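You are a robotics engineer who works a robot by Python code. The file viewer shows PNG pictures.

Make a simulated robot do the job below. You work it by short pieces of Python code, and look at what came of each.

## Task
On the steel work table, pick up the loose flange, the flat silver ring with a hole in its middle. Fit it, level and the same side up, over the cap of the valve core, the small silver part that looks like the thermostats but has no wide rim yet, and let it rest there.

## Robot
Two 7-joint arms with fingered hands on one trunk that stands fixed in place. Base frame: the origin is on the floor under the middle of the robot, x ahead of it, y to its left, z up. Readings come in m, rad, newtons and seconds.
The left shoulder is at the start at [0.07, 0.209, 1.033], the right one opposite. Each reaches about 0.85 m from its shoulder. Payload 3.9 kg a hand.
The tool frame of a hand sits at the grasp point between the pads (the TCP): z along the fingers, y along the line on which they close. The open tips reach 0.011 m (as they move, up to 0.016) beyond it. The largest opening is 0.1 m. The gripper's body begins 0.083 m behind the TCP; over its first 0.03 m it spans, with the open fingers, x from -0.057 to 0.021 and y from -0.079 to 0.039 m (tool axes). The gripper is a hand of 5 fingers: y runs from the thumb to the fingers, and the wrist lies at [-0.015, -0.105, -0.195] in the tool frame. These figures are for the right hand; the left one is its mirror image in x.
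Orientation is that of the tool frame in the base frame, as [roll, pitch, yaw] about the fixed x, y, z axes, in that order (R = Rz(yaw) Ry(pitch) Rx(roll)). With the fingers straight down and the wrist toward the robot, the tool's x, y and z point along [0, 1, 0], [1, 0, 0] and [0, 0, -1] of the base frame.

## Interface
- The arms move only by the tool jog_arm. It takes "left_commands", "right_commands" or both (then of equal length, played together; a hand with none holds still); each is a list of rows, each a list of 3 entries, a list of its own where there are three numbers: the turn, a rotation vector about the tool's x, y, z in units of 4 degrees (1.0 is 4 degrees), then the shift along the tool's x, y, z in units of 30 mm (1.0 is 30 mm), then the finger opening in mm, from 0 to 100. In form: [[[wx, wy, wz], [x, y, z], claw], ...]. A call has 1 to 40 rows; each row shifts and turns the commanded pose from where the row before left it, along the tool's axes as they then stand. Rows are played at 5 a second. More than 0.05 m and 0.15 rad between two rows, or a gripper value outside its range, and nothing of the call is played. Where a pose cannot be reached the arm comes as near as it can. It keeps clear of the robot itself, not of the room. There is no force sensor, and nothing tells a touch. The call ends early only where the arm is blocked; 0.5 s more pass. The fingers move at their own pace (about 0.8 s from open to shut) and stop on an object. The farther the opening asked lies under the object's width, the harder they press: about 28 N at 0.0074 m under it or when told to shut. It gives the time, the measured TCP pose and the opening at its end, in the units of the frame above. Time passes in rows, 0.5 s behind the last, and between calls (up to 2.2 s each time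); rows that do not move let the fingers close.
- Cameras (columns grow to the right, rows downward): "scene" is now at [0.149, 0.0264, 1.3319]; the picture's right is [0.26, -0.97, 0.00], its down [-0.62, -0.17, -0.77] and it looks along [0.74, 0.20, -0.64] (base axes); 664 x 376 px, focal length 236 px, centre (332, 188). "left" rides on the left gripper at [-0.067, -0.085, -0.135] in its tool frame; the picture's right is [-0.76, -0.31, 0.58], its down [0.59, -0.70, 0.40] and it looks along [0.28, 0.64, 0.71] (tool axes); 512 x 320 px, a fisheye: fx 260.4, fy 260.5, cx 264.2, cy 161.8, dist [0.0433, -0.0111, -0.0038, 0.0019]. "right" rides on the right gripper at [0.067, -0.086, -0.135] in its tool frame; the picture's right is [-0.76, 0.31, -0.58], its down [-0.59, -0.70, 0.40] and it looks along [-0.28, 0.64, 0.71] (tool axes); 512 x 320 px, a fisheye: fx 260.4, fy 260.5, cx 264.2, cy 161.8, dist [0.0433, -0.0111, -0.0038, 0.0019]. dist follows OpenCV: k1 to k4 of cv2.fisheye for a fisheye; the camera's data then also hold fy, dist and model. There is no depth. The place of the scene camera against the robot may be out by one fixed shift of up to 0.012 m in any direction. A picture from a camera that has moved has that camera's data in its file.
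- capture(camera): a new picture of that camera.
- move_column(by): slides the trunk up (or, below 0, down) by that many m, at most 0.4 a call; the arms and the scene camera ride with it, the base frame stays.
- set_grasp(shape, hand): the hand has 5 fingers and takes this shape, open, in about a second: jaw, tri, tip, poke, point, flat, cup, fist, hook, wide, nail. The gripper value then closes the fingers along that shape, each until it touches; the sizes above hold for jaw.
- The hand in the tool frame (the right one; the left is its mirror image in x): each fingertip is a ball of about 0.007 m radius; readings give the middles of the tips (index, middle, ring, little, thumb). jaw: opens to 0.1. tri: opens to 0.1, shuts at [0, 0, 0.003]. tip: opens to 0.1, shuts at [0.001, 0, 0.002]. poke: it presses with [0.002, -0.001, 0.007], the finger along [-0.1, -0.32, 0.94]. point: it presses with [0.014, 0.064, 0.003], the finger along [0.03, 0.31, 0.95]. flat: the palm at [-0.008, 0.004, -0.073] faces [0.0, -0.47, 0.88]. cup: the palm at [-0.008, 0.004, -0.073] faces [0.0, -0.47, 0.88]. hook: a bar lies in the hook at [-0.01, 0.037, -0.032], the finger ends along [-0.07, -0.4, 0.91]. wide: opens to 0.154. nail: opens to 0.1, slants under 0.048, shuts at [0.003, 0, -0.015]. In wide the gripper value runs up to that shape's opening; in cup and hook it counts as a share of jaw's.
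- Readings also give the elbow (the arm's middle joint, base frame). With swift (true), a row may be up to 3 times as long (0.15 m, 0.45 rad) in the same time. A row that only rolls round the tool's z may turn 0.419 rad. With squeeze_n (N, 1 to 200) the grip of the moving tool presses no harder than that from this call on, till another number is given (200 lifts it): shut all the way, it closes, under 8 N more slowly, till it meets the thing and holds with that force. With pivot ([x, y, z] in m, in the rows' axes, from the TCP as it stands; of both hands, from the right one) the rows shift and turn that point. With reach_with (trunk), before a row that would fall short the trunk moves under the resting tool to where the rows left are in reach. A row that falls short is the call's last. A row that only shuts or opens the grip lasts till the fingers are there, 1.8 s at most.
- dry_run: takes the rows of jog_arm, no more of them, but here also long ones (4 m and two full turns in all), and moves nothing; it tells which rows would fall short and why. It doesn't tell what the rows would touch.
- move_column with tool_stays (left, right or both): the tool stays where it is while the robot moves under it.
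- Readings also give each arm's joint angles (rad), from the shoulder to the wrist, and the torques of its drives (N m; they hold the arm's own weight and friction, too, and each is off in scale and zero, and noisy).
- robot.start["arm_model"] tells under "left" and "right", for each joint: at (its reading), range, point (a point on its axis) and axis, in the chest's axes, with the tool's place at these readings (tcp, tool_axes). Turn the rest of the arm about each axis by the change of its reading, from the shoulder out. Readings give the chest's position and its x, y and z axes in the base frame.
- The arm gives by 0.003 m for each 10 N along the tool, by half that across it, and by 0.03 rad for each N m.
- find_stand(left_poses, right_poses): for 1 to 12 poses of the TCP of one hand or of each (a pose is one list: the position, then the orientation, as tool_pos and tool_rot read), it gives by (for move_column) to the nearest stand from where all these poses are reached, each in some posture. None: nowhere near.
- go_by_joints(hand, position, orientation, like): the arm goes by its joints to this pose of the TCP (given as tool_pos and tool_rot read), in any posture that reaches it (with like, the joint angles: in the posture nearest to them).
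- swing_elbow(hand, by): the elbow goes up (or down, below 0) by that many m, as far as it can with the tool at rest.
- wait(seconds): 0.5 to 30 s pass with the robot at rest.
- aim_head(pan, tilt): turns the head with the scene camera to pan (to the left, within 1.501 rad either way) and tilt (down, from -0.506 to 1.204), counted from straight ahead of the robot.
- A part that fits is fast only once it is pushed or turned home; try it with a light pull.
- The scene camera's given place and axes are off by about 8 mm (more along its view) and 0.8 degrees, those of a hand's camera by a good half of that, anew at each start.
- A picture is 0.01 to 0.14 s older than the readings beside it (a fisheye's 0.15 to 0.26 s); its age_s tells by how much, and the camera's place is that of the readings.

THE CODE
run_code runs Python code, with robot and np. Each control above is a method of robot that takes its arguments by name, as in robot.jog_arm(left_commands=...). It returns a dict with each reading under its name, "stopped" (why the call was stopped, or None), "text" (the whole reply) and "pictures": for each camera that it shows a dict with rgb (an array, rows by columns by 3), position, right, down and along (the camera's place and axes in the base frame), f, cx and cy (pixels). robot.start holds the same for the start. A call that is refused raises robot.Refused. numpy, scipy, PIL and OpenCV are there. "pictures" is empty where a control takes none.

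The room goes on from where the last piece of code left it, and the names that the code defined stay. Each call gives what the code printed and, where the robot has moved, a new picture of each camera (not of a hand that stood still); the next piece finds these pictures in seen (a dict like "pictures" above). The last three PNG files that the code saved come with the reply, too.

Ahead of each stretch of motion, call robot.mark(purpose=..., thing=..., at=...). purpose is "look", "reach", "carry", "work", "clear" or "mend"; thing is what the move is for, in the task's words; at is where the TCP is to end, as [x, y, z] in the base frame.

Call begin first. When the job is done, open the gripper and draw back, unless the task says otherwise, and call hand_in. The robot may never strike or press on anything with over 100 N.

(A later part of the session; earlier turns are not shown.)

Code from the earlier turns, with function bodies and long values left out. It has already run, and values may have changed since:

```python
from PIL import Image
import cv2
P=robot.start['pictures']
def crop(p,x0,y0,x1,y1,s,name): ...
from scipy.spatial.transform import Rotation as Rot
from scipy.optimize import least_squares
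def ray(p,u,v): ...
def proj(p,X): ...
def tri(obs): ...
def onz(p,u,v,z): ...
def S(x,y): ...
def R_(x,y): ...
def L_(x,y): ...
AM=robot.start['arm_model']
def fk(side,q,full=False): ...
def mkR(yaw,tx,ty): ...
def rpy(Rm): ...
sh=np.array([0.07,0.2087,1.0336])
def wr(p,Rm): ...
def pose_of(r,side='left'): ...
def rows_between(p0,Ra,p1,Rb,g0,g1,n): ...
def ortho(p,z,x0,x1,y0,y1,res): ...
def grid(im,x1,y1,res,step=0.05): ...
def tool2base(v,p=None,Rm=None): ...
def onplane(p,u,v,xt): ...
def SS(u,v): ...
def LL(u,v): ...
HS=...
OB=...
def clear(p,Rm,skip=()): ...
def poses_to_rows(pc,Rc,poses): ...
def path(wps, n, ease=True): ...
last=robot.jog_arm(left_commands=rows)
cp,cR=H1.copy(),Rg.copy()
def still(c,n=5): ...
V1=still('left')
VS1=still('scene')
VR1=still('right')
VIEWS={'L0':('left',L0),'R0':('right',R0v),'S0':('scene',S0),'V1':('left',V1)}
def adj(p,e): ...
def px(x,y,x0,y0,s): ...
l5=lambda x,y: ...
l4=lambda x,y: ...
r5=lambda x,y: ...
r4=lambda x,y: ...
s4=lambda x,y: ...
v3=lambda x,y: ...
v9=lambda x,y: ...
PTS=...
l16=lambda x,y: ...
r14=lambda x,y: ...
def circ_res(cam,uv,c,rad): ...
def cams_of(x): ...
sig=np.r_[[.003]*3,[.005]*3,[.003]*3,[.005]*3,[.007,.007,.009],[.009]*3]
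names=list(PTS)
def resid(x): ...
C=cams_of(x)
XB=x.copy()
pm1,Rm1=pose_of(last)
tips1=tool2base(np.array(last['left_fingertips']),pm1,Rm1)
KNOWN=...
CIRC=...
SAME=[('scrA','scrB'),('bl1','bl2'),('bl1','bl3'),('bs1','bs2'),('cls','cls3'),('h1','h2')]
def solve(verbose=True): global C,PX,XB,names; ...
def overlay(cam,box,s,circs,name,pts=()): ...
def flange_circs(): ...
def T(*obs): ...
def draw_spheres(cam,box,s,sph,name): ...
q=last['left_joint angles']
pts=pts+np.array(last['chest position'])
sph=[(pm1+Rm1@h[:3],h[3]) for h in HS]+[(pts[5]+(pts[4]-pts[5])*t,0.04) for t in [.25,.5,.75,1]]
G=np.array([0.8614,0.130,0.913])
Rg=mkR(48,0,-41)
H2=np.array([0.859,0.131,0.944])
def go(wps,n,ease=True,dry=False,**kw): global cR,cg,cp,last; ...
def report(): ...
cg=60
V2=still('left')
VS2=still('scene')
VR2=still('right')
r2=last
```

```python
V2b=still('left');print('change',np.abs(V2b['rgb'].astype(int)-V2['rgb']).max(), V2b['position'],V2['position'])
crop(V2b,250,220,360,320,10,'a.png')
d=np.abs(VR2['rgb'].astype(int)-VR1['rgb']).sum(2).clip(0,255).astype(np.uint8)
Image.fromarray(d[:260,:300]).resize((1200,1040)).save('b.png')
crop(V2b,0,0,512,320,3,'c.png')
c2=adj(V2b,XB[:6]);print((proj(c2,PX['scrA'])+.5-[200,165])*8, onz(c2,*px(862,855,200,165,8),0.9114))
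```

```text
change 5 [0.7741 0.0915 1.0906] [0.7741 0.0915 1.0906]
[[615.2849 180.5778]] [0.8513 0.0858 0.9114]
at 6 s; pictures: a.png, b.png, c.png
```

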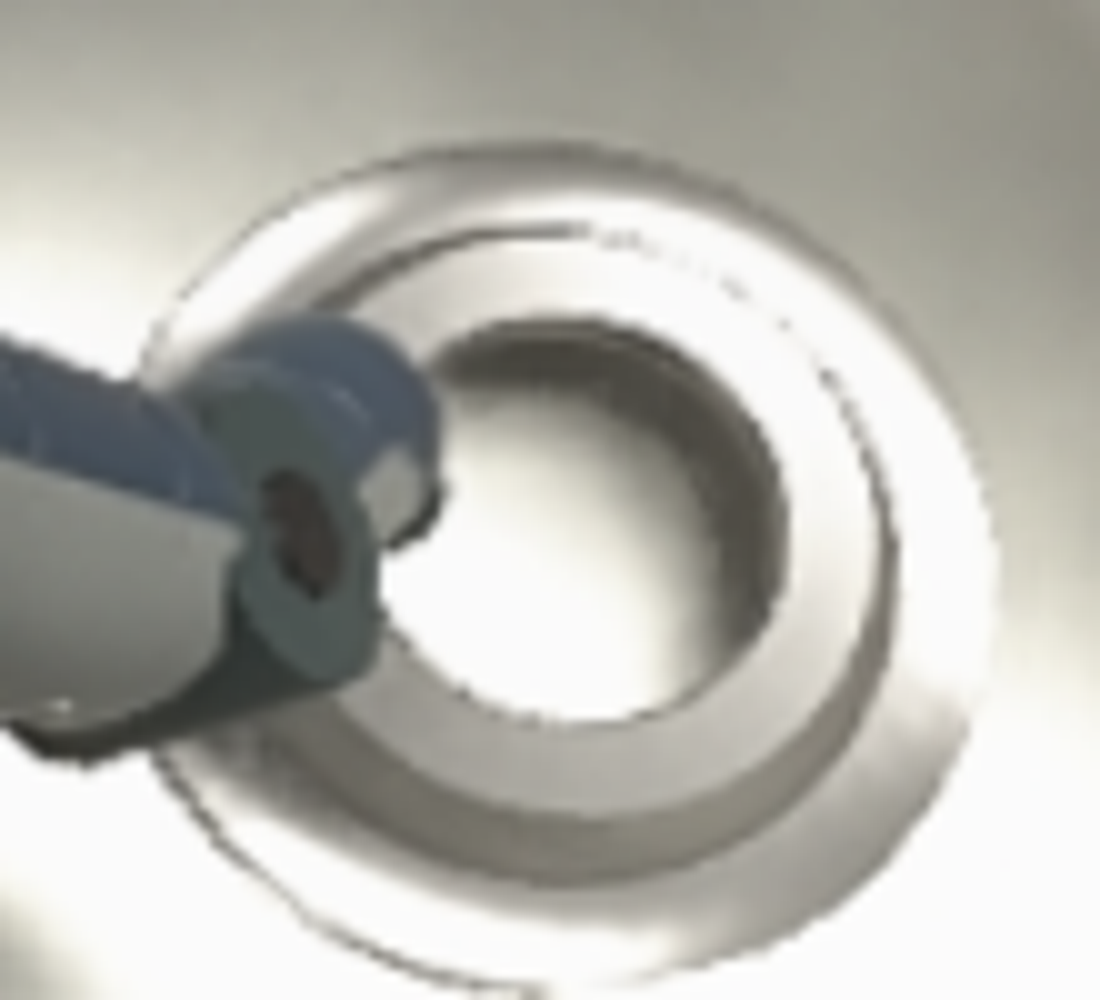

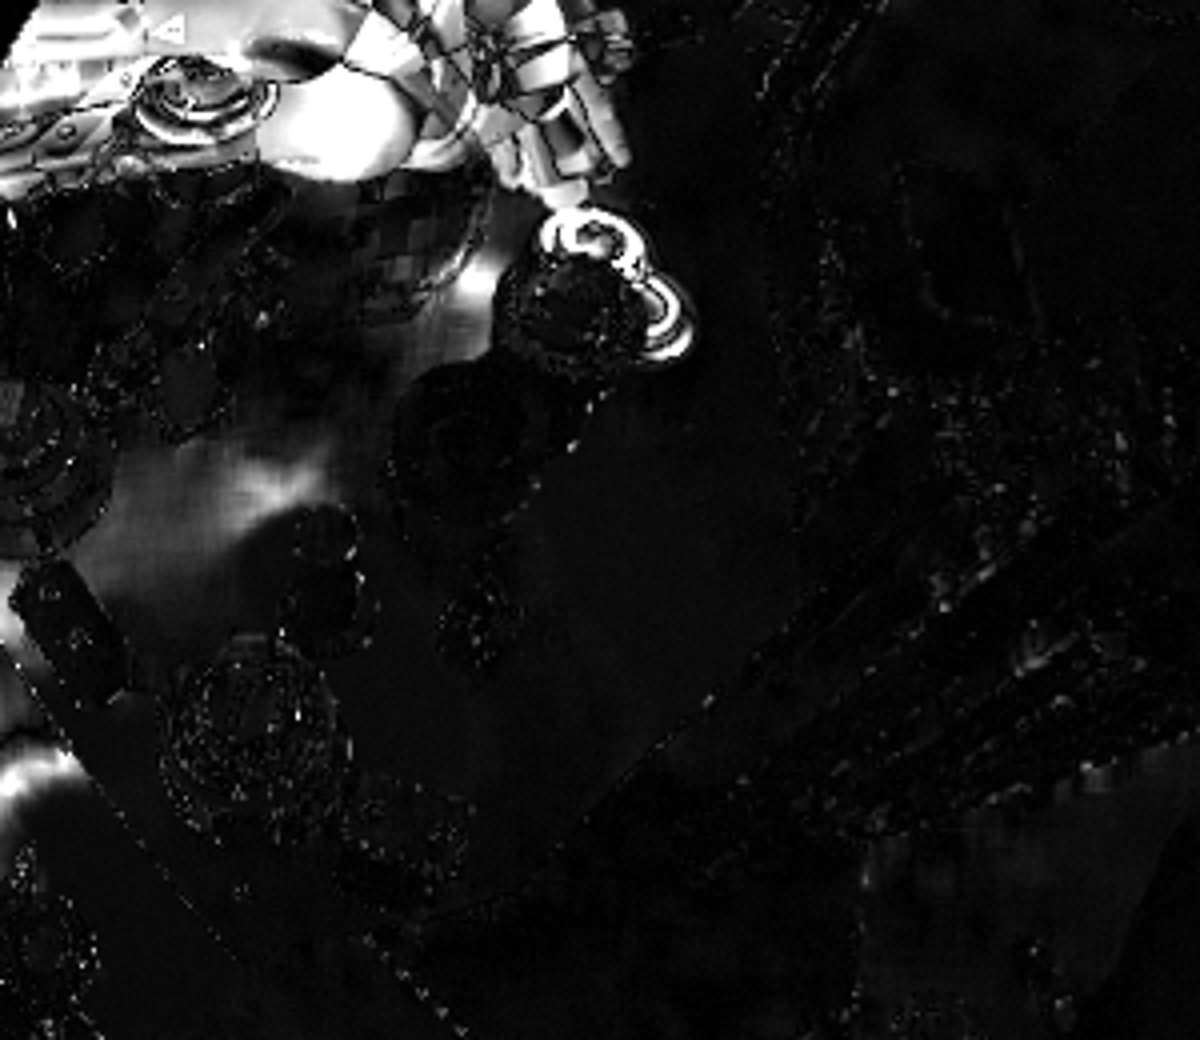

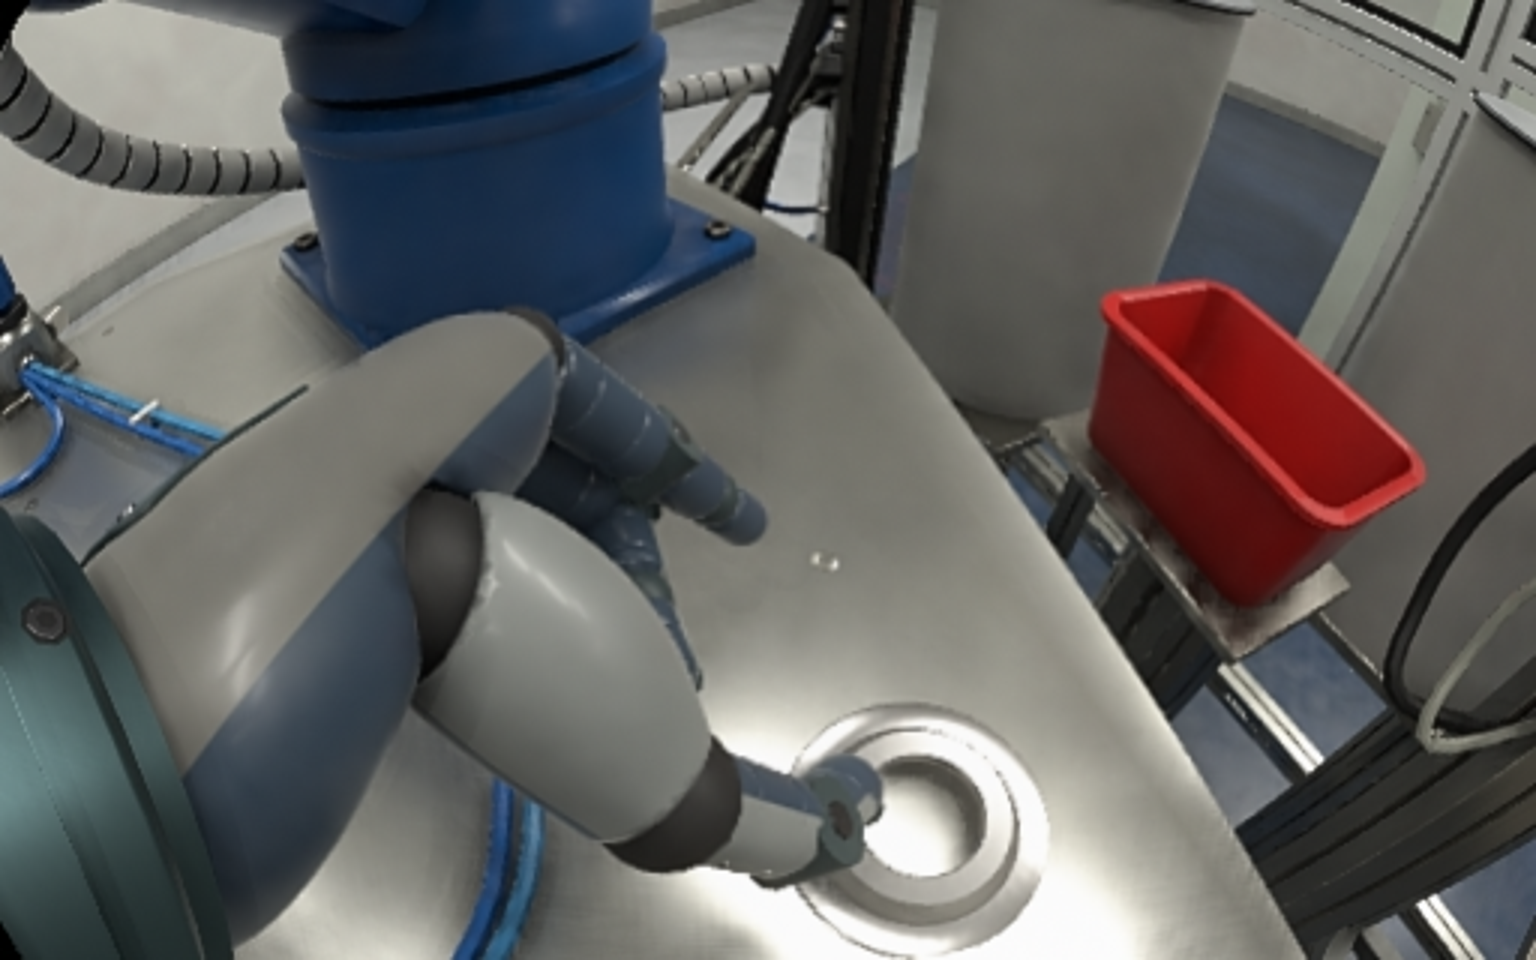

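```python
VIEWS['V2']=('left',V2b)
w3=lambda x,y:('V2',)+px(x,y,0,0,3)
w10=lambda x,y:('V2',)+px(x,y,250,220,10)
r6=lambda x,y:('R0',)+px(x,y,0,0,6)
PTS['scrA']=[v3(862,649),l5(835,150),r5(304,257),('V2',)+px(600,178,200,165,8)]
PTS['bl1'].append(w3(717,228));PTS['bl3'].append(w3(305,241));PTS['wdot'].append(w3(1470,81));PTS['wcor'].append(w3(1461,57));PTS['tray'].append(w3(1230,661))
PTS['wcor']=[o for o in PTS['wcor'] if o[0]!='R0']
PTS['far']=[v3(176,368),w3(108,331)]
PTS['tray2']=[v3(1311,668),w3(1351,588)]
SAME.append(('scrA','far'))
pm2,Rm2=pose_of(r2);tips2=tool2base(np.array(r2['left_fingertips']),pm2,Rm2)
KNOWN.append(('R0',px(929,233,0,0,6),tips2[0],0.7))
CIRC2={'outtop':[w10(*a) for a in [(150,345),(195,275),(270,210),(360,168),(450,146),(550,142),(650,158),(750,200),(840,268),(920,360),(980,480)]],
'outbot':[w10(*a) for a in [(160,770),(215,845),(300,918),(380,962),(470,988),(760,960),(850,905),(920,825)]],
'hubtop':[w10(*a) for a in [(340,305),(410,265),(490,240),(570,236),(820,385),(862,465),(878,550),(870,625),(835,705),(770,772),(690,808),(600,818),(510,808),(430,775),(360,722)]],
'hole':[w10(*a) for a in [(435,360),(490,328),(560,316),(640,332),(715,378),(768,445),(790,520),(778,600),(735,668),(670,710),(590,724),(520,715),(450,680),(395,630)]],
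'hubbase':[w10(*a) for a in [(325,295),(400,252),(490,228),(570,226),(835,380),(882,470),(900,560),(890,665),(845,755),(770,830),(680,875),(580,888),(480,876),(390,838),(320,790)]],
'holebot':[w10(*a) for a in [(470,388),(550,388),(630,420),(690,480),(722,560),(720,640)]]}
def solve2():
    global XB,C,names,PX,FL
    names=list(PTS)
    def resid(x):
        C=cams_of(x);res=list(x[:18]/sig)
        cx,cy,z0,z1,z2,z3,r1,r2_,r3,r4_,cx2,cy2=x[18:30]
        D={'outtop':(z1,r1),'outbot':(z0,r1),'hubtop':(z2,r2_),'hole':(z2,r3),'hubbase':(z3,r4_),'holebot':(z0,r3)}
        for CC,c,s in [(CIRC,(cx,cy),1.0),(CIRC2,(cx2,cy2),0.5)]:
          for n in CC:
            z,rad=D[n]
            for k,u,v in CC[n]:res.append(circ_res(C[k],(u,v),np.array([*c,z]),rad)/(s*(3 if n=='holebot' else 1)))
        X={n:x[30+3*i:33+3*i] for i,n in enumerate(names)}
        for n in names:
            for k,u,v in PTS[n]:res+=list((proj(C[k],X[n])[0]-[u,v])/0.5)
        for k,uv,Y,s in KNOWN:res+=list((proj(C[k],Y)[0]-uv)/s)
        for a,b in SAME:res.append((X[a][2]-X[b][2])/0.0005)
        res.append((X['scrA'][2]-z0-0.0005)/0.001)
        return np.array(res)
    x0=np.r_[XB[:28],0.851,0.086,np.concatenate([tri([(VIEWS[k][1],u,v) for k,u,v in PTS[n]])[0] for n in names])]
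    sol=least_squares(resid,x0,loss='soft_l1',x_scale=0.01);x=sol.x
    sd=np.sqrt(np.diag(np.linalg.inv(sol.jac.T@sol.jac)))
    print('cost',sol.cost,len(sol.fun));print(x[:18].reshape(3,6));print(sd[:18].reshape(3,6));print('flange cx,cy,z0,zrim,ztop,zbase,R,rtop,rhole,rbase,cx2,cy2\n',x[18:30],'\n',sd[18:30])
    C=cams_of(x);XB=x.copy();PX={n:x[30+3*i:33+3*i] for i,n in enumerate(names)}
    for n in names:print(n,PX[n],[(k,np.round(proj(C[k],PX[n])[0]-[u,v],1)) for k,u,v in PTS[n]])
    print([np.round(proj(C[k],Y)[0]-uv,1) for k,uv,Y,s in KNOWN])
solve2()
def flange_circs(c=None):
    cx,cy,z0,z1,z2,z3,r1,r2,r3,r4_=XB[18:28];cx,cy=XB[28:30] if c is None else c
    return [(np.array([cx,cy,z]),r_,col) for z,r_,col in [(z0,r1,(255,0,0)),(z1,r1,(255,160,0)),(z2,r2,(0,200,0)),(z2,r3,(0,0,255)),(z3,r4_,(255,0,255)),(z0,r3,(0,255,255))]]
overlay(C['V2'],(250,220,360,320),10,flange_circs(),'a.png');overlay(adj(VR2,XB[6:12]),(140,55,185,100),18,flange_circs(),'b.png')
```

```text
cost 72.54423925514874 297
[[ 0.0007 -0.0008 -0.0018 -0.0006  0.0092  0.0074]
 [-0.0016  0.0005  0.0058 -0.0095 -0.0046  0.0031]
 [ 0.0005 -0.0048  0.0124  0.0028 -0.0032 -0.0039]]
[[0.0009 0.0009 0.0024 0.0023 0.0029 0.0026]
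 [0.0024 0.0021 0.0031 0.004  0.0043 0.0036]
 [0.0038 0.0038 0.0063 0.0054 0.0061 0.007 ]]
flange cx,cy,z0,zrim,ztop,zbase,R,rtop,rhole,rbase,cx2,cy2
 [0.8615 0.1299 0.9038 0.9064 0.9122 0.9065 0.0342 0.023  0.016  0.0265
 0.8511 0.0861] 
 [0.0016 0.001  0.0025 0.0025 0.0024 0.0024 0.0003 0.0002 0.0002 0.0002
 0.0015 0.001 ]
scrA [0.9134 0.1457 0.9041] [('V1', array([-0.3,  0.2])), ('L0', array([-0.,  0.])), ('R0', array([ 0.9, -0.3])), ('V2', array([ 0.1, -0. ]))]
scrB [0.786  0.2316 0.904 ] [('V1', array([-0.2,  0.1])), ('R0', array([ 0.8, -0.2]))]
bl1 [1.0461 0.2735 0.9206] [('V1', array([-0.5,  0.1])), ('L0', array([-0.1, -0.2])), ('R0', array([-0.2,  0.2])), ('S0', array([-0.7, -0. ])), ('V2', array([ 0.9, -0. ]))]
bl2 [0.9051 0.3014 0.9206] [('L0', array([-0.1,  0.2])), ('R0', array([-0. , -0.1])), ('S0', array([ 0.8, -0. ]))]
bl3 [0.9357 0.4536 0.9205] [('V1', array([-1.2, -0. ])), ('L0', array([ 0.3, -0. ])), ('V2', array([ 0.4, -0.2]))]
wdot [ 1.6235 -0.1644  1.0321] [('V1', array([-0.6, -1.2])), ('R0', array([-0. , -0.2])), ('V2', array([1.7, 2.1]))]
wcor [ 1.6106 -0.1383  1.0545] [('V1', array([-0.8, -0.1])), ('V2', array([0.7, 0. ]))]
tray [ 1.0109 -0.0147  0.8338] [('V1', array([-0.8, -0.1])), ('R0', array([-0.5,  0.3])), ('V2', array([ 2.2, -0.1]))]
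bs1 [0.5259 0.1014 0.9385] [('S0', array([ 0.1, -0.3])), ('R0', array([-0.1,  0. ])), ('L0', array([0. , 0.1]))]
bs2 [0.5263 0.0776 0.9386] [('S0', array([0. , 0.3])), ('R0', array([ 0., -0.])), ('L0', array([-0.1, -0.1]))]
cls [0.6266 0.1609 0.9825] [('R0', array([ 0.1, -0.1])), ('L0', array([0.1, 0.1]))]
cls3 [0.6219 0.2777 0.9825] [('R0', array([ 0.1, -0.2])), ('L0', array([0.2, 0.2]))]
pin [0.6204 0.0363 0.9721] [('S0', array([-0. , -0.1])), ('R0', array([-0.1,  0.2])), ('L0', array([-0.1, -0. ]))]
blk [0.6916 0.038  0.9837] [('S0', array([-0.2,  0.1])), ('R0', array([-0.1,  0.2])), ('L0', array([-0.1, -0.3]))]
h1 [ 0.6552 -0.0137  0.9346] [('R0', array([ 0.1, -0.1])), ('L0', array([0.1, 0.1]))]
h2 [ 0.6722 -0.013   0.9345] [('R0', array([-0.,  0.])), ('L0', array([-0., -0.]))]
far [0.8368 0.5282 0.9041] [('V1', array([-0.6,  0.1])), ('V2', array([ 0.7, -0. ]))]
tray2 [ 1.1088 -0.0835  0.8179] [('V1', array([0.1, 0.1])), ('V2', array([-0.1, -0. ]))]
[array([-0.4, -0.4]), array([-1. , -0.8]), array([-0. ,  0.9]), array([-0.4,  0. ]), array([-0. ,  0.4])]
at 6 s; pictures: a.png, b.png
```

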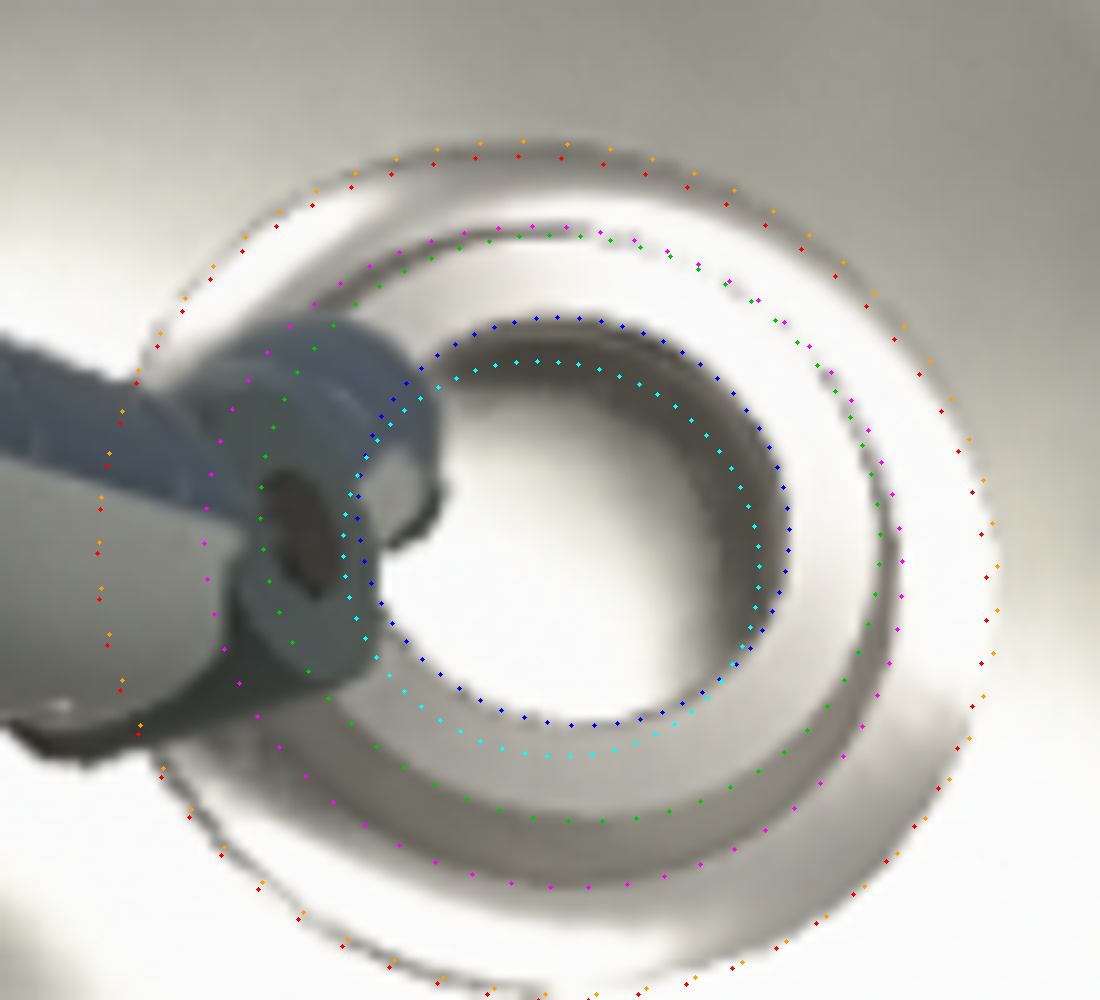

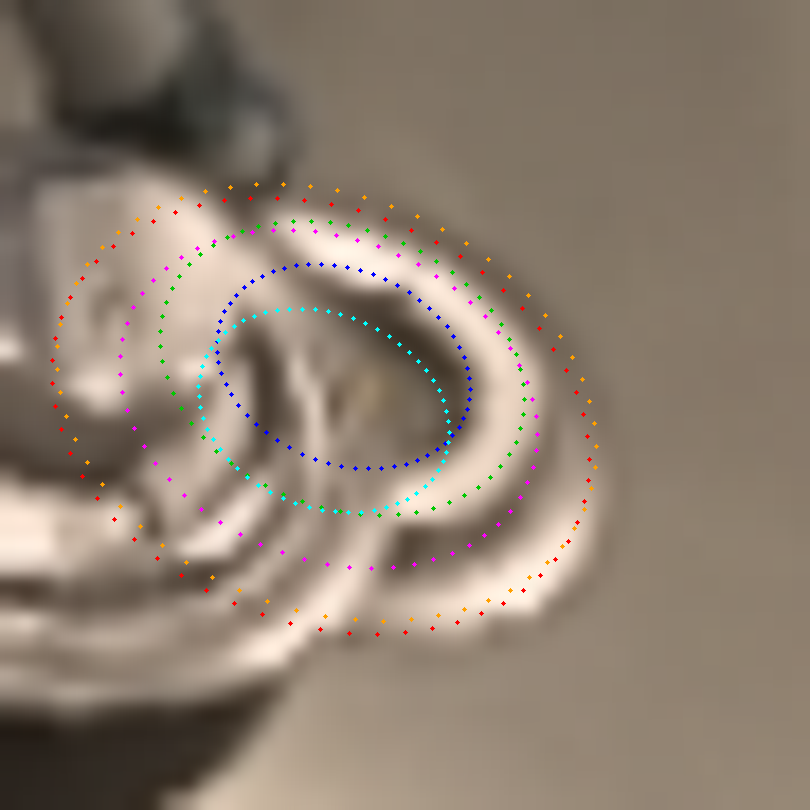

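```python
W=np.array([0.015,-0.105,-0.195]);ax7=np.array([0,0.602,0.7986]);e1=np.array([1.,0,0]);e2=np.cross(ax7,e1)
def ringpts(c,a,rad,n=36):
    a=a/np.linalg.norm(a);u=np.cross(a,[0.3,0.5,0.7]);u/=np.linalg.norm(u);v=np.cross(a,u);t=np.linspace(0,2*np.pi,n,endpoint=False)
    return c+rad*(np.outer(np.cos(t),u)+np.outer(np.sin(t),v))
def axes_of(q):
    m=AM['left'];Tm=np.eye(3);out=[]
    for i in range(7):
        a=np.array(m['axis'][i]);a/=np.linalg.norm(a);out.append(Tm@a);Tm=Tm@Rot.from_rotvec(a*(q[i]-m['at'][i])).as_matrix()
    return np.array(out)
def draw_lines(cam,box,s,L,name):
    x0,y0,x1,y1=box
    im=np.array(Image.fromarray(cam['rgb'][y0:y1,x0:x1]).resize(((x1-x0)*s,(y1-y0)*s),Image.BICUBIC))
    for X,col in L:
        uv=(proj(cam,X)+.5-[x0,y0])*s;cv2.polylines(im,[np.round(uv).astype(np.int32)],True,col,1)
    Image.fromarray(im).save(name)
def arm_lines(r):
    p,Rm=pose_of(r);q=r['left_joint angles'];A=axes_of(q);w=p+Rm@W;L=[]
    for s,rad in [(0.055,0.034),(0.075,0.034),(0.095,0.034)]:L.append((tool2base(ringpts(W+ax7*s,ax7,rad),p,Rm),(255,255,0)))
    for s in [-0.04,0,0.04]:L.append((ringpts(w+A[5]*s,A[5],0.034),(255,0,0) if s>0 else (0,255,255)))
    return L
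print(axes_of(r2['left_joint angles']))
stand=[(ringpts(np.array([0.757,0.058,z]),np.array([0,0,1.]),rad),(0,255,0)) for z,rad in [(1.011,0.0145),(0.989,0.034),(0.997,0.023)]]
mid=[(ringpts(np.array([0.6836,0.2518,z]),np.array([0,0,1.]),rad),(0,255,0)) for z,rad in [(1.0145,0.0145),(0.992,0.034)]]
draw_lines(adj(VR2,XB[6:12]),(0,0,190,125),7,arm_lines(r2)+stand,'a.png')
draw_lines(adj(VS2,XB[12:18]),(280,85,410,185),9,arm_lines(r2)+stand,'b.png')
draw_lines(C['S0'],(20,0,240,110),6,arm_lines(robot.start),'c.png')
```

```text
[[ 0.     -1.      0.    ]
 [-0.2008  0.      0.9796]
 [-0.9703 -0.1377 -0.1989]
 [ 0.1178  0.4493 -0.8856]
 [-0.9531  0.3016  0.0264]
 [-0.733  -0.6369 -0.2389]
 [-0.7924 -0.0992  0.6019]]
at 6 s; pictures: a.png, b.png, c.png
```

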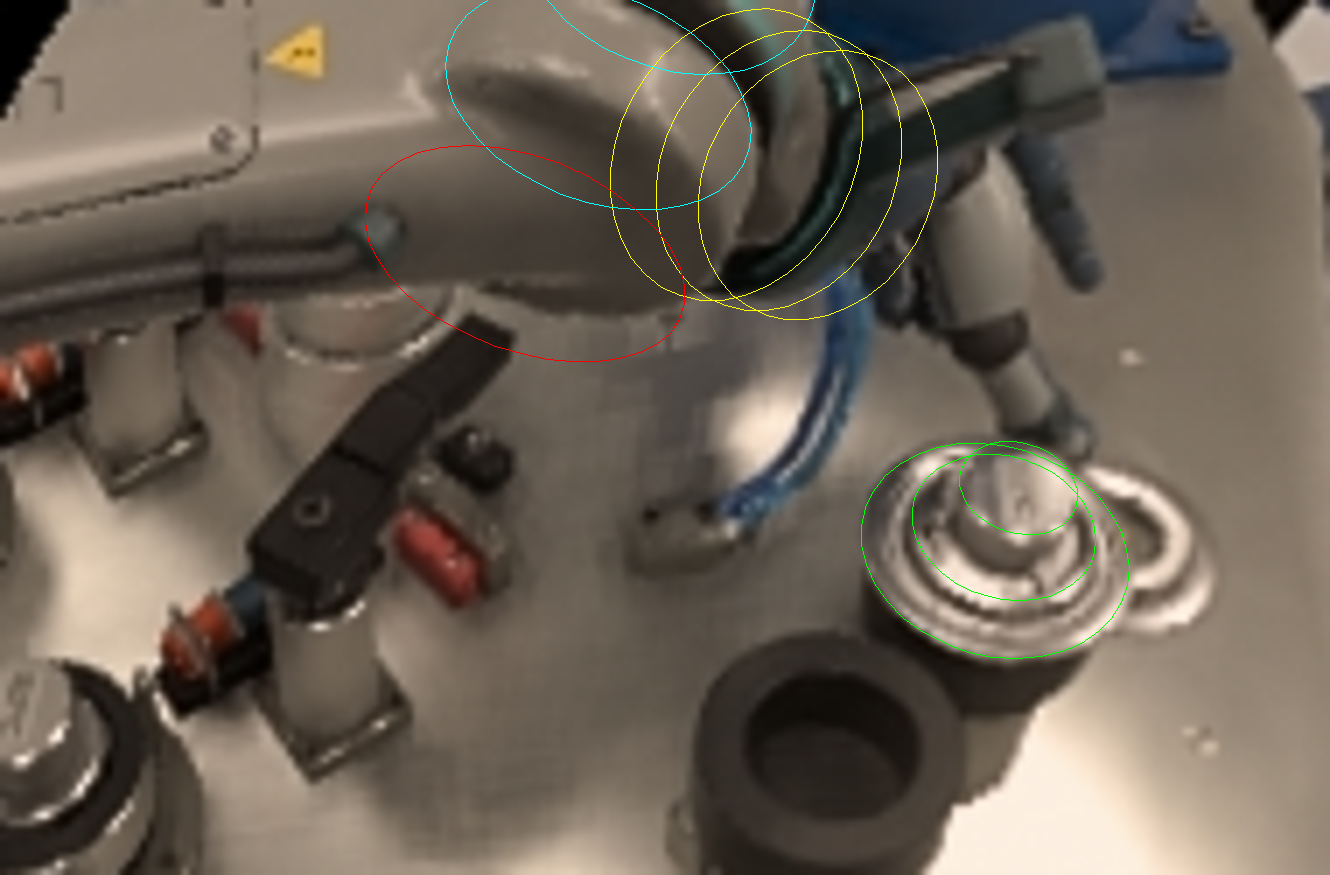

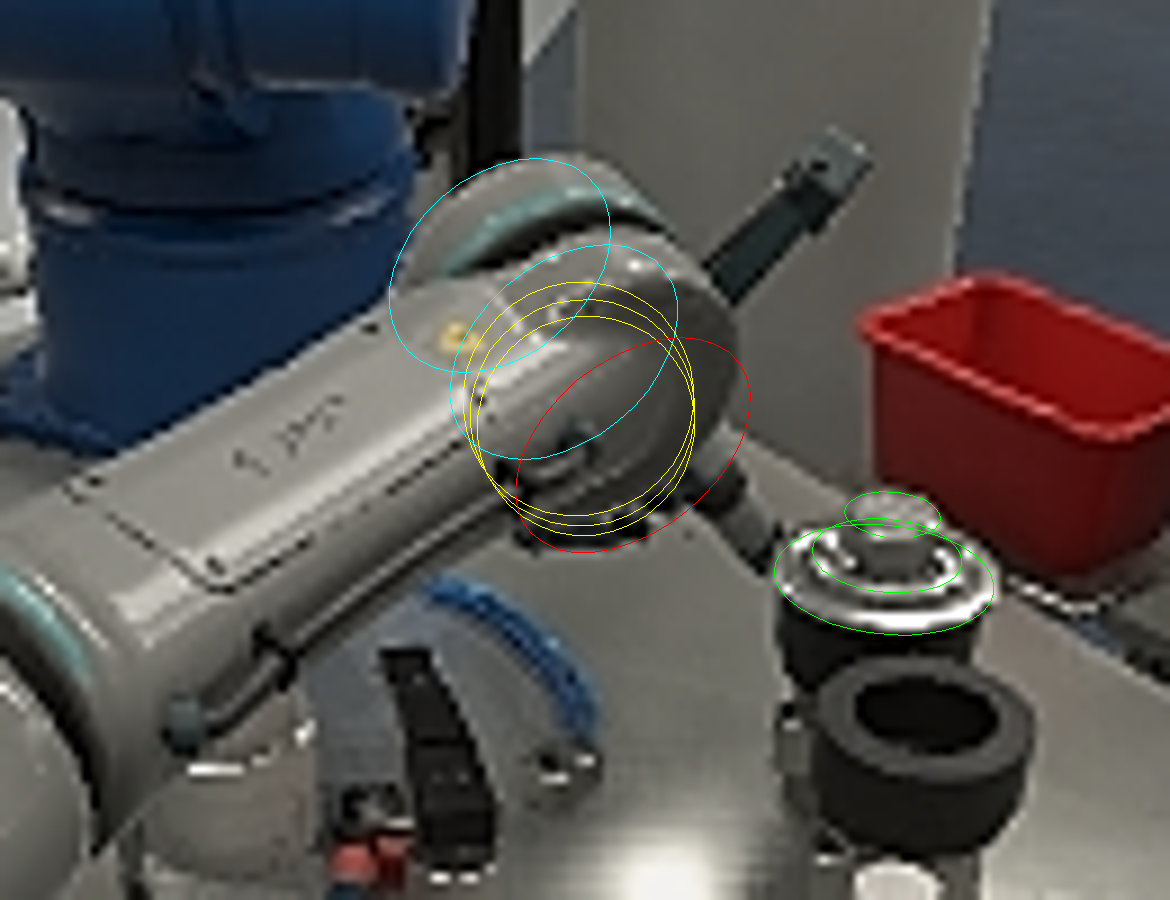

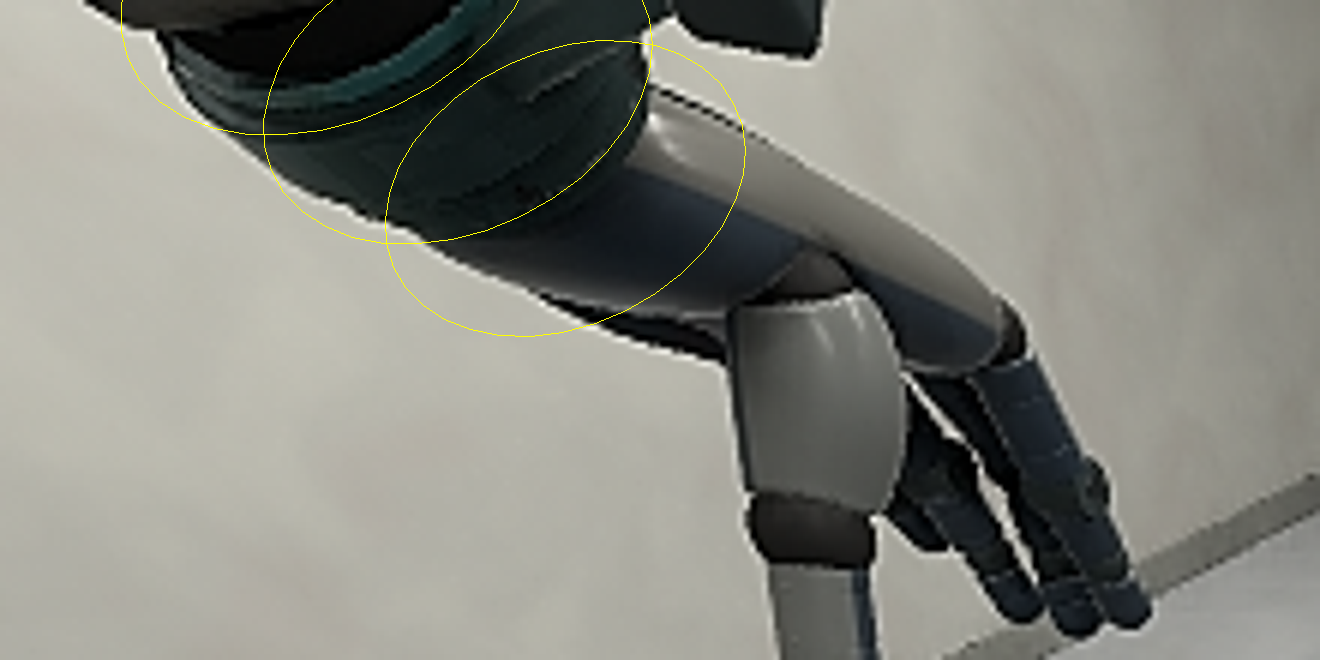

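```python
def HSmodel(gap):
    y=gap/2+0.007
    L=[[0,y,0.004,0.007],[0,-y,0.003,0.007],[0,-y-0.012,-0.02,0.012],[0,-0.044,-0.052,0.014],[0,-0.034,-0.07,0.016],[0,-0.02,-0.09,0.016],
    [0.0085,-0.0115,-0.033,0.008],[0.0243,-0.017,-0.041,0.008],[0.033,-0.016,-0.048,0.008],[0.011,0.031,-0.032,0.009],[0.028,0.026,-0.037,0.009],[0.043,0.02,-0.046,0.008],
    [-0.004,0.042,-0.034,0.009],[-0.005,0.028,-0.078,0.014],[0.042,0.02,-0.08,0.016],[-0.003,-0.005,-0.095,0.019],[0.04,-0.005,-0.097,0.018],[-0.002,-0.03,-0.108,0.02],[0.036,-0.03,-0.108,0.02],
    [*W,0.044],[*(W+ax7*0.03),0.04],[-0.067,-0.087,-0.138,0.018],[-0.048,-0.078,-0.137,0.012],[-0.03,-0.068,-0.137,0.012]]
    for s in [0.055,0.067,0.08]:
        for p in ringpts(W+ax7*s,ax7,0.028,20):L.append([*p,0.005])
    return np.array(L)
OB.update({'stand':(0.757,0.058,0.035,0.992),'standhub':(0.757,0.058,0.025,0.998),'standcap':(0.757,0.058,0.015,1.012),'mid':(0.6836,0.252,0.035,0.996),'midhub':(0.6836,0.252,0.025,1.002),'midcap':(0.6836,0.252,0.015,1.016),
'cl1':(0.624,0.160,0.013,0.983),'cl2':(0.645,0.17,0.012,0.983),'cl3':(0.668,0.182,0.009,0.98),'cl4':(0.688,0.191,0.009,0.98)})
HS=HSmodel(0.056)
G=np.array([0.8511,0.0861,0.916])
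for yaw in [48,44,40,36,32,28,24]:
  for b in [-39,-41,-43,-45,-47]:
    Rm=mkR(yaw,0,b);w=wr(G,Rm);d=np.linalg.norm(w-sh)
    if d<0.627:print(yaw,b,d.round(4),w,[(float(a),n,i) for a,n,i in clear(G,Rm)],(G+HS[:,:3]@Rm.T-np.outer(HS[:,3],[0,0,1]))[6:12,2].min().round(4))
```

```text
48 -39 0.6214 [0.681  0.098  1.0581] [(-0.005, 'stand', 3), (0.0, 'standhub', 73), (0.003, 'standcap', 72)] 0.9167
48 -41 0.6171 [0.6774 0.1012 1.0533] [(-0.006, 'stand', 3), (-0.001, 'standhub', 73), (0.006, 'standcap', 72)] 0.9145
48 -43 0.613 [0.6739 0.1044 1.0484] [(-0.006, 'stand', 3), (0.002, 'standhub', 73), (0.009, 'standcap', 72)] 0.9123
48 -45 0.609 [0.6705 0.1074 1.0433] [(-0.007, 'stand', 3), (0.003, 'standhub', 72), (0.012, 'standcap', 72)] 0.9101
48 -47 0.6053 [0.6673 0.1103 1.038 ] [(-0.007, 'stand', 3), (0.003, 'standhub', 3), (0.013, 'standcap', 3)] 0.9079
44 -39 0.6206 [0.6822 0.1098 1.0581] [(-0.004, 'stand', 3), (0.004, 'standhub', 73), (0.01, 'standcap', 72)] 0.9167
44 -41 0.6166 [0.6788 0.1133 1.0533] [(-0.004, 'stand', 3), (0.006, 'standhub', 73), (0.013, 'standcap', 72)] 0.9145
44 -43 0.6127 [0.6756 0.1167 1.0484] [(-0.005, 'stand', 3), (0.005, 'standhub', 3), (0.015, 'standcap', 3)] 0.9123
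44 -45 0.609 [0.6724 0.12   1.0433] [(-0.005, 'stand', 3), (0.005, 'standhub', 3), (0.015, 'standcap', 3)] 0.9101
44 -47 0.6055 [0.6694 0.1231 1.038 ] [(-0.005, 'stand', 3), (0.005, 'standhub', 3), (0.015, 'standcap', 3)] 0.9079
40 -39 0.6209 [0.6843 0.1215 1.0581] [(-0.002, 'stand', 3), (0.008, 'standhub', 3), (0.017, 'standcap', 72)] 0.9167
40 -41 0.6171 [0.6812 0.1253 1.0533] [(-0.003, 'stand', 3), (0.007, 'standhub', 3), (0.017, 'standcap', 3)] 0.9145
40 -43 0.6135 [0.6781 0.1289 1.0484] [(-0.003, 'stand', 3), (0.007, 'standhub', 3), (0.017, 'standcap', 3)] 0.9123
40 -45 0.6101 [0.6752 0.1324 1.0433] [(-0.003, 'stand', 3), (0.007, 'standhub', 3), (0.017, 'standcap', 3)] 0.9101
40 -47 0.6068 [0.6724 0.1357 1.038 ] [(-0.003, 'stand', 3), (0.007, 'standhub', 3), (0.017, 'standcap', 3)] 0.9079
36 -39 0.6223 [0.6872 0.1331 1.0581] [(-0.0, 'stand', 3), (0.01, 'standhub', 3), (0.02, 'standcap', 3)] 0.9167
36 -41 0.6188 [0.6843 0.137  1.0533] [(-0.0, 'stand', 3), (0.01, 'standhub', 3), (0.02, 'standcap', 3)] 0.9145
36 -43 0.6155 [0.6815 0.1408 1.0484] [(-0.0, 'stand', 3), (0.01, 'standhub', 3), (0.02, 'standcap', 3)] 0.9123
36 -45 0.6123 [0.6789 0.1445 1.0433] [(-0.0, 'stand', 3), (0.01, 'standhub', 3), (0.02, 'standcap', 3)] 0.9101
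36 -47 0.6094 [0.6763 0.148  1.038 ] [(-0.0, 'stand', 3), (0.01, 'standhub', 3), (0.017, 'cl2', 19)] 0.9079
32 -39 0.6246 [0.6908 0.1444 1.0581] [(0.002, 'stand', 3), (0.012, 'standhub', 3), (0.022, 'standcap', 3)] 0.9167
32 -41 0.6215 [0.6883 0.1486 1.0533] [(0.002, 'stand', 3), (0.012, 'standhub', 3), (0.022, 'standcap', 3)] 0.9145
32 -43 0.6185 [0.6858 0.1525 1.0484] [(0.002, 'stand', 2), (0.012, 'standhub', 2), (0.022, 'standcap', 2)] 0.9123
32 -45 0.6157 [0.6834 0.1564 1.0433] [(0.002, 'stand', 2), (0.012, 'standhub', 2), (0.018, 'cl4', 20)] 0.9101
32 -47 0.613 [0.6811 0.1601 1.038 ] [(0.002, 'stand', 2), (0.012, 'cl4', 20), (0.012, 'standhub', 2)] 0.9079
28 -41 0.6252 [0.693  0.1598 1.0533] [(0.003, 'stand', 2), (0.013, 'standhub', 2), (0.023, 'standcap', 2)] 0.9145
28 -43 0.6226 [0.6908 0.1639 1.0484] [(0.003, 'stand', 2), (0.013, 'standhub', 2), (0.021, 'cl4', 20)] 0.9123
28 -45 0.6201 [0.6887 0.1679 1.0433] [(0.003, 'stand', 2), (0.013, 'standhub', 2), (0.015, 'cl4', 20)] 0.9101
28 -47 0.6178 [0.6866 0.1718 1.038 ] [(0.003, 'stand', 2), (0.009, 'cl4', 20), (0.013, 'standhub', 2)] 0.9079
24 -45 0.6256 [0.6948 0.179  1.0433] [(0.003, 'stand', 2), (0.013, 'standhub', 2), (0.014, 'cl4', 20)] 0.9101
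24 -47 0.6236 [0.693 0.183 1.038] [(0.003, 'stand', 2), (0.008, 'cl4', 20), (0.01, 'mid', 19)] 0.9079
at 6 s; pictures: none, as the robot has not moved
```

```python
def camtool(p,r):
    pp,Rm=pose_of(r);A=np.array([p['right'],p['down'],p['along']]).T
    return Rm.T@(p['position']-pp),Rm.T@A
ct,cA=camtool(P['left'],robot.start);print(ct,camtool(V1,{'left_tool_pos':pm1,'left_tool_rot':Rot.from_matrix(Rm1).as_euler('xyz')})[0],camtool(V2b,r2)[0])
def pose_from_cam(p):
    A=np.array([p['right'],p['down'],p['along']]).T;Rm=A@cA.T;U,_,Vt=np.linalg.svd(Rm);Rm=U@Vt
    return p['position']-Rm@ct,Rm
print(pose_from_cam(V2b)[0],pm2)
up=np.array([0,0,1.])
st=[(ringpts(np.array([0.757,0.058,z]),up,rad),(0,255,0)) for z,rad in [(0.989,0.034),(0.985,0.03),(0.962,0.03),(0.962,0.021),(0.904,0.021)]]
draw_lines(C['L0'],(400,0,490,80),11,st,'a.png')
OBZ={}
OB['stand']=(0.757,0.058,0.035,0.992);OBZ['stand']=0.982
OB['standcup']=(0.757,0.058,0.031,0.985);OBZ['standcup']=0.957
OB['standfoot']=(0.757,0.058,0.023,0.96)
def clear(p,Rm,skip=()):
    Cc=p+HS[:,:3]@Rm.T;out=[]
    for n,(x,y,r_,zt) in OB.items():
        if n in skip:continue
        dh=np.maximum(np.hypot(Cc[:,0]-x,Cc[:,1]-y)-r_,0);dz=np.maximum(np.maximum(Cc[:,2]-zt,OBZ.get(n,0)-Cc[:,2]),0)
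        d=np.hypot(dh,dz)-HS[:,3];i=d.argmin();out.append((float(round(d[i],4)),n,int(i)))
    return sorted(out)[:3]
HS=HSmodel(0.054)
for yaw,b in [(36,-40),(34,-41),(32,-41),(32,-42),(30,-42),(30,-43),(28,-43)]:
    Rm=mkR(yaw,-0.8,b);print(yaw,b,np.linalg.norm(wr(G,Rm)-sh).round(4),clear(G,Rm),clear(G+[0,0,0.015],Rm)[0],clear(G+[0,0,0.03],Rm)[0])
```

```text
[-0.068  -0.0847 -0.1348] [-0.0682 -0.088  -0.1332] [-0.0673 -0.0865 -0.1334]
[0.8581 0.1299 0.9443] [0.8592 0.132  0.9459]
36 -40 0.619 [(0.0032, 'standcup', 3), (0.0091, 'standhub', 3), (0.0099, 'stand', 73)] (0.0031, 'standcup', 3) (-0.0009, 'stand', 3)
34 -41 0.6185 [(0.0046, 'standcup', 3), (0.0104, 'standhub', 3), (0.0124, 'standfoot', 3)] (0.0044, 'standcup', 3) (0.0004, 'stand', 3)
32 -41 0.6199 [(0.0059, 'standcup', 3), (0.0118, 'standhub', 3), (0.0138, 'standfoot', 3)] (0.0058, 'standcup', 3) (0.0018, 'stand', 3)
32 -42 0.6185 [(0.0061, 'standcup', 3), (0.0119, 'standhub', 3), (0.0139, 'standfoot', 3)] (0.0059, 'standcup', 3) (0.0019, 'stand', 3)
30 -42 0.6202 [(0.0076, 'standcup', 3), (0.0132, 'standhub', 2), (0.0152, 'standfoot', 2)] (0.0074, 'standcup', 3) (0.0034, 'stand', 3)
30 -43 0.6189 [(0.0079, 'standcup', 3), (0.0132, 'standhub', 2), (0.0152, 'standfoot', 2)] (0.0076, 'standcup', 3) (0.0036, 'stand', 3)
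28 -43 0.621 [(0.0095, 'standcup', 3), (0.0134, 'standhub', 2), (0.0154, 'standfoot', 2)] (0.0092, 'standcup', 3) (0.0052, 'stand', 3)
at 6 s; pictures: a.png
```

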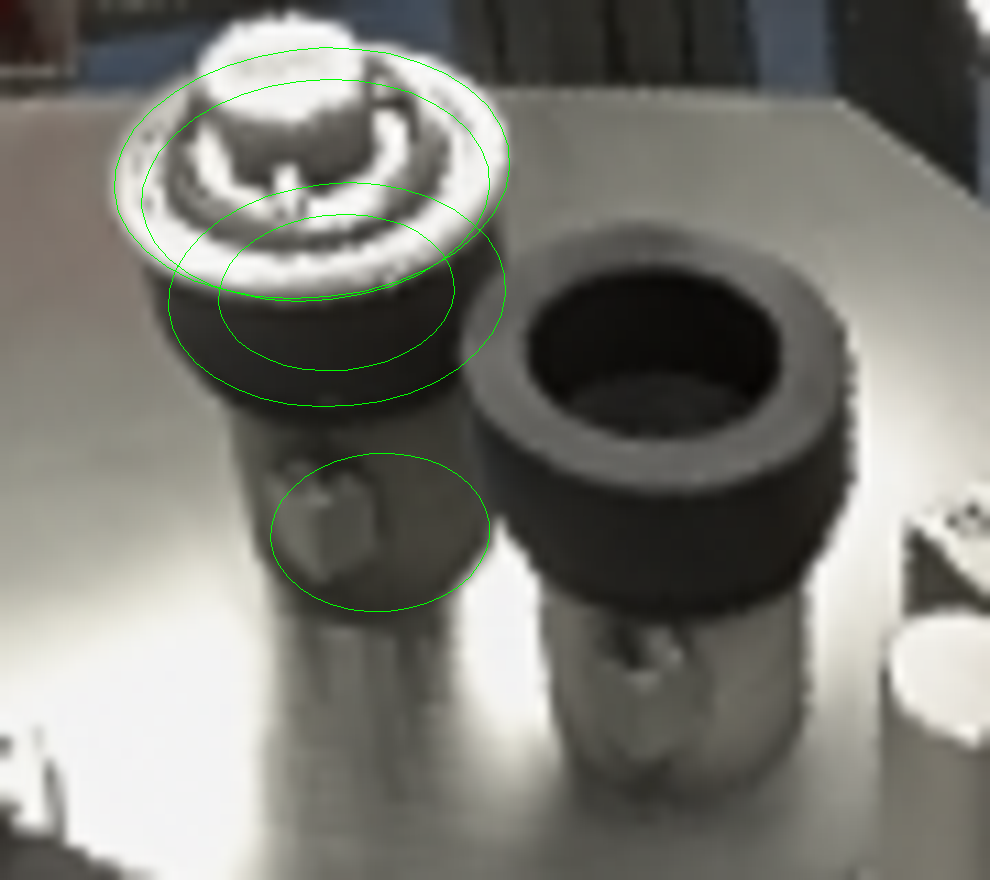

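```python
ct=np.array([-0.0675,-0.0849,-0.1349])
tt=np.array(r2['left_fingertips'])
t1=tool2base(tt,*pose_from_cam(V1));t2=tool2base(tt,*pose_from_cam(V2b))
KNOWN=[('V1',px(452,462,215,140,14),t1[0],1.2),('V1',px(563,562,220,200,9),t1[4],2.0),('R0',px(663,285,110,0,16),t1[0],0.7),('R0',px(648,672,110,0,16),t1[4],1.0),('R0',px(929,233,0,0,6),t2[0],0.7)]
solve2()
Rg=mkR(29,-0.8,-43)
G=np.array([XB[28],XB[29],XB[21]+0.007+0.0027]);print('G',G,np.linalg.norm(wr(G,Rg)-sh))
A_=G+[0.002,0.012,0.019];B_=G+[0,0,0.012]
go([(A_,Rg,53),(B_,Rg,52),(G,Rg,52)],8,dry=True)
```

```text
cost 73.79239528868905 297
[[ 0.0027  0.002  -0.0025  0.0022  0.0109  0.0049]
 [-0.0006  0.0038  0.0043 -0.01   -0.0017  0.0017]
 [ 0.0019 -0.0019  0.0087  0.003  -0.0022 -0.0041]]
[[0.001  0.0009 0.0024 0.0024 0.003  0.0026]
 [0.0021 0.0024 0.003  0.0043 0.0036 0.0035]
 [0.0039 0.0037 0.0061 0.0052 0.0061 0.007 ]]
flange cx,cy,z0,zrim,ztop,zbase,R,rtop,rhole,rbase,cx2,cy2
 [0.862  0.1268 0.9016 0.9042 0.91   0.9043 0.0345 0.0231 0.0161 0.0267
 0.8512 0.0829] 
 [0.0017 0.001  0.0025 0.0025 0.0024 0.0025 0.0003 0.0002 0.0002 0.0002
 0.0016 0.001 ]
scrA [0.914  0.1429 0.9019] [('V1', array([-0.6,  0.3])), ('L0', array([-0. ,  0.1])), ('R0', array([ 0.9, -0.3])), ('V2', array([ 0.2, -0.1]))]
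scrB [0.7858 0.2288 0.9018] [('V1', array([-0.2,  0.1])), ('R0', array([ 0.9, -0.2]))]
bl1 [1.0478 0.2716 0.9187] [('V1', array([-0.5,  0.2])), ('L0', array([-0.3, -0.3])), ('R0', array([-0.1,  0.1])), ('S0', array([-0.7, -0.1])), ('V2', array([1.2, 0.1]))]
bl2 [0.9052 0.2992 0.9187] [('L0', array([-0.1,  0.1])), ('R0', array([-0.1, -0.1])), ('S0', array([0.9, 0. ]))]
bl3 [0.9357 0.4522 0.9186] [('V1', array([-1.4,  0. ])), ('L0', array([ 0.2, -0.1])), ('V2', array([ 0.5, -0.2]))]
wdot [ 1.6275 -0.1687  1.033 ] [('V1', array([-0.6, -0.9])), ('R0', array([-0. , -0.2])), ('V2', array([1.8, 2.5]))]
wcor [ 1.6132 -0.1416  1.0566] [('V1', array([-0.8, -0.1])), ('V2', array([0.7, 0. ]))]
tray [ 1.0128 -0.0187  0.8316] [('V1', array([-0.9, -0.1])), ('R0', array([-0.4,  0.3])), ('V2', array([ 2.2, -0.1]))]
bs1 [0.5244 0.0987 0.936 ] [('S0', array([ 0.2, -0.3])), ('R0', array([-0.1,  0. ])), ('L0', array([0. , 0.1]))]
bs2 [0.5248 0.0748 0.936 ] [('S0', array([0. , 0.3])), ('R0', array([ 0. , -0.1])), ('L0', array([-0.1, -0. ]))]
cls [0.6257 0.1586 0.98  ] [('R0', array([ 0.1, -0.1])), ('L0', array([0.1, 0.1]))]
cls3 [0.6208 0.276  0.98  ] [('R0', array([ 0.1, -0.2])), ('L0', array([0.1, 0.1]))]
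pin [0.6194 0.0333 0.97  ] [('S0', array([-0. , -0.1])), ('R0', array([-0.1,  0.2])), ('L0', array([-0.1, -0.1]))]
blk [0.691  0.0349 0.9818] [('S0', array([-0.2,  0.1])), ('R0', array([-0.1,  0.2])), ('L0', array([-0.1, -0.3]))]
h1 [ 0.6544 -0.0172  0.9325] [('R0', array([ 0.1, -0.1])), ('L0', array([0.1, 0.1]))]
h2 [ 0.6716 -0.0164  0.9324] [('R0', array([-0.,  0.])), ('L0', array([-0., -0.]))]
far [0.8364 0.5264 0.9019] [('V1', array([-0.7,  0.1])), ('V2', array([ 0.8, -0.1]))]
tray2 [ 1.1139 -0.0892  0.814 ] [('V1', array([0.1, 0.1])), ('V2', array([-0.1, -0. ]))]
[array([0.5, 0.1]), array([-0.5,  0. ]), array([0.2, 1.1]), array([-0.4,  0.2]), array([-0.4,  0.3])]
G [0.8512 0.0829 0.9139] 0.6201998989680968
(0.0062, 'standcup', 3)
every row is in reach
left fingertips at the last pose, as now bent (base frame): [[0.886, 0.1, 0.912], [0.828, 0.102, 0.932], [0.815, 0.115, 0.928], [0.81, 0.126, 0.928], [0.82, 0.064, 0.912]]
at 6 s; pictures: scene
```

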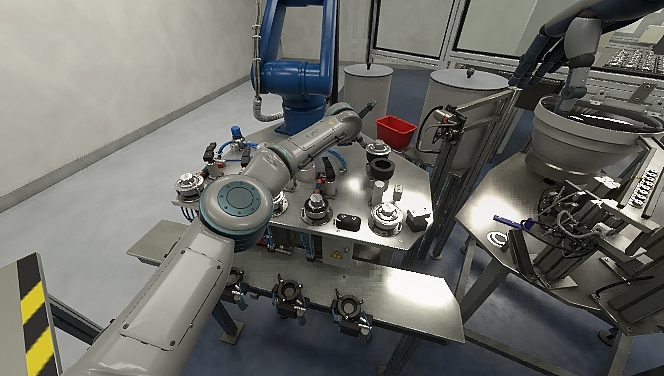

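```python
for k in OB:
    x_,y_,r_,z_=OB[k];OB[k]=(x_-0.0005,y_-0.003,r_,z_-0.002)
robot.mark(purpose='reach',thing='flange',at=[float(a) for a in G])
go([(A_,Rg,53),(B_,Rg,52)],6)
V3=still('left');VR3=still('right');r3=last
print('settled',pose_from_cam(V3)[0],Rot.from_matrix(cR.T@pose_from_cam(V3)[1]).as_rotvec())
p3,R3=pose_from_cam(V3);t3=tool2base(np.array(r3['left_fingertips']),p3,R3);print(t3)
overlay(adj(V3,XB[:6]),(190,160,330,300),8,flange_circs(),'a.png',[(t3[0],(255,0,0)),(t3[4],(255,0,0))]);crop(V3,190,160,330,300,8,'b.png');crop(VR3,40,0,200,120,7,'c.png')
```

```text
stopped None t 7.6 pos [0.8516 0.0832 0.926 ] err [0.0004 0.0003 0.0001] [-0.0011  0.0013  0.0036] gap 0.0551
tips [[-0.0007, 0.0316, 0.0041], [0.0095, -0.0123, -0.0317], [0.0243, -0.0172, -0.0412], [0.0333, -0.0161, -0.0488], [-0.0001, -0.0332, 0.0035]]
tips base [[0.8809 0.0956 0.924 ]
 [0.8238 0.065  0.9229]]
q [1.686, 0.171, 1.274, 0.492, -1.211, -0.682, 1.297] tau [22.28, 0.5, 3.59, -2.29, -0.12, 0.68, 0.04] elbow [0.358, 0.2309, 1.057] chest [-0.0006, -0.0002, 1.0333]
settled [0.8511 0.0816 0.9249] [0.0016 0.0027 0.0043]
[[0.8805 0.0939 0.9229]
 [0.8264 0.1006 0.9415]
 [0.8138 0.1134 0.9384]
 [0.8091 0.1243 0.9378]
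 [0.8232 0.0635 0.9219]]
at 8 s; pictures: scene, left, a.png, b.png, c.png
```

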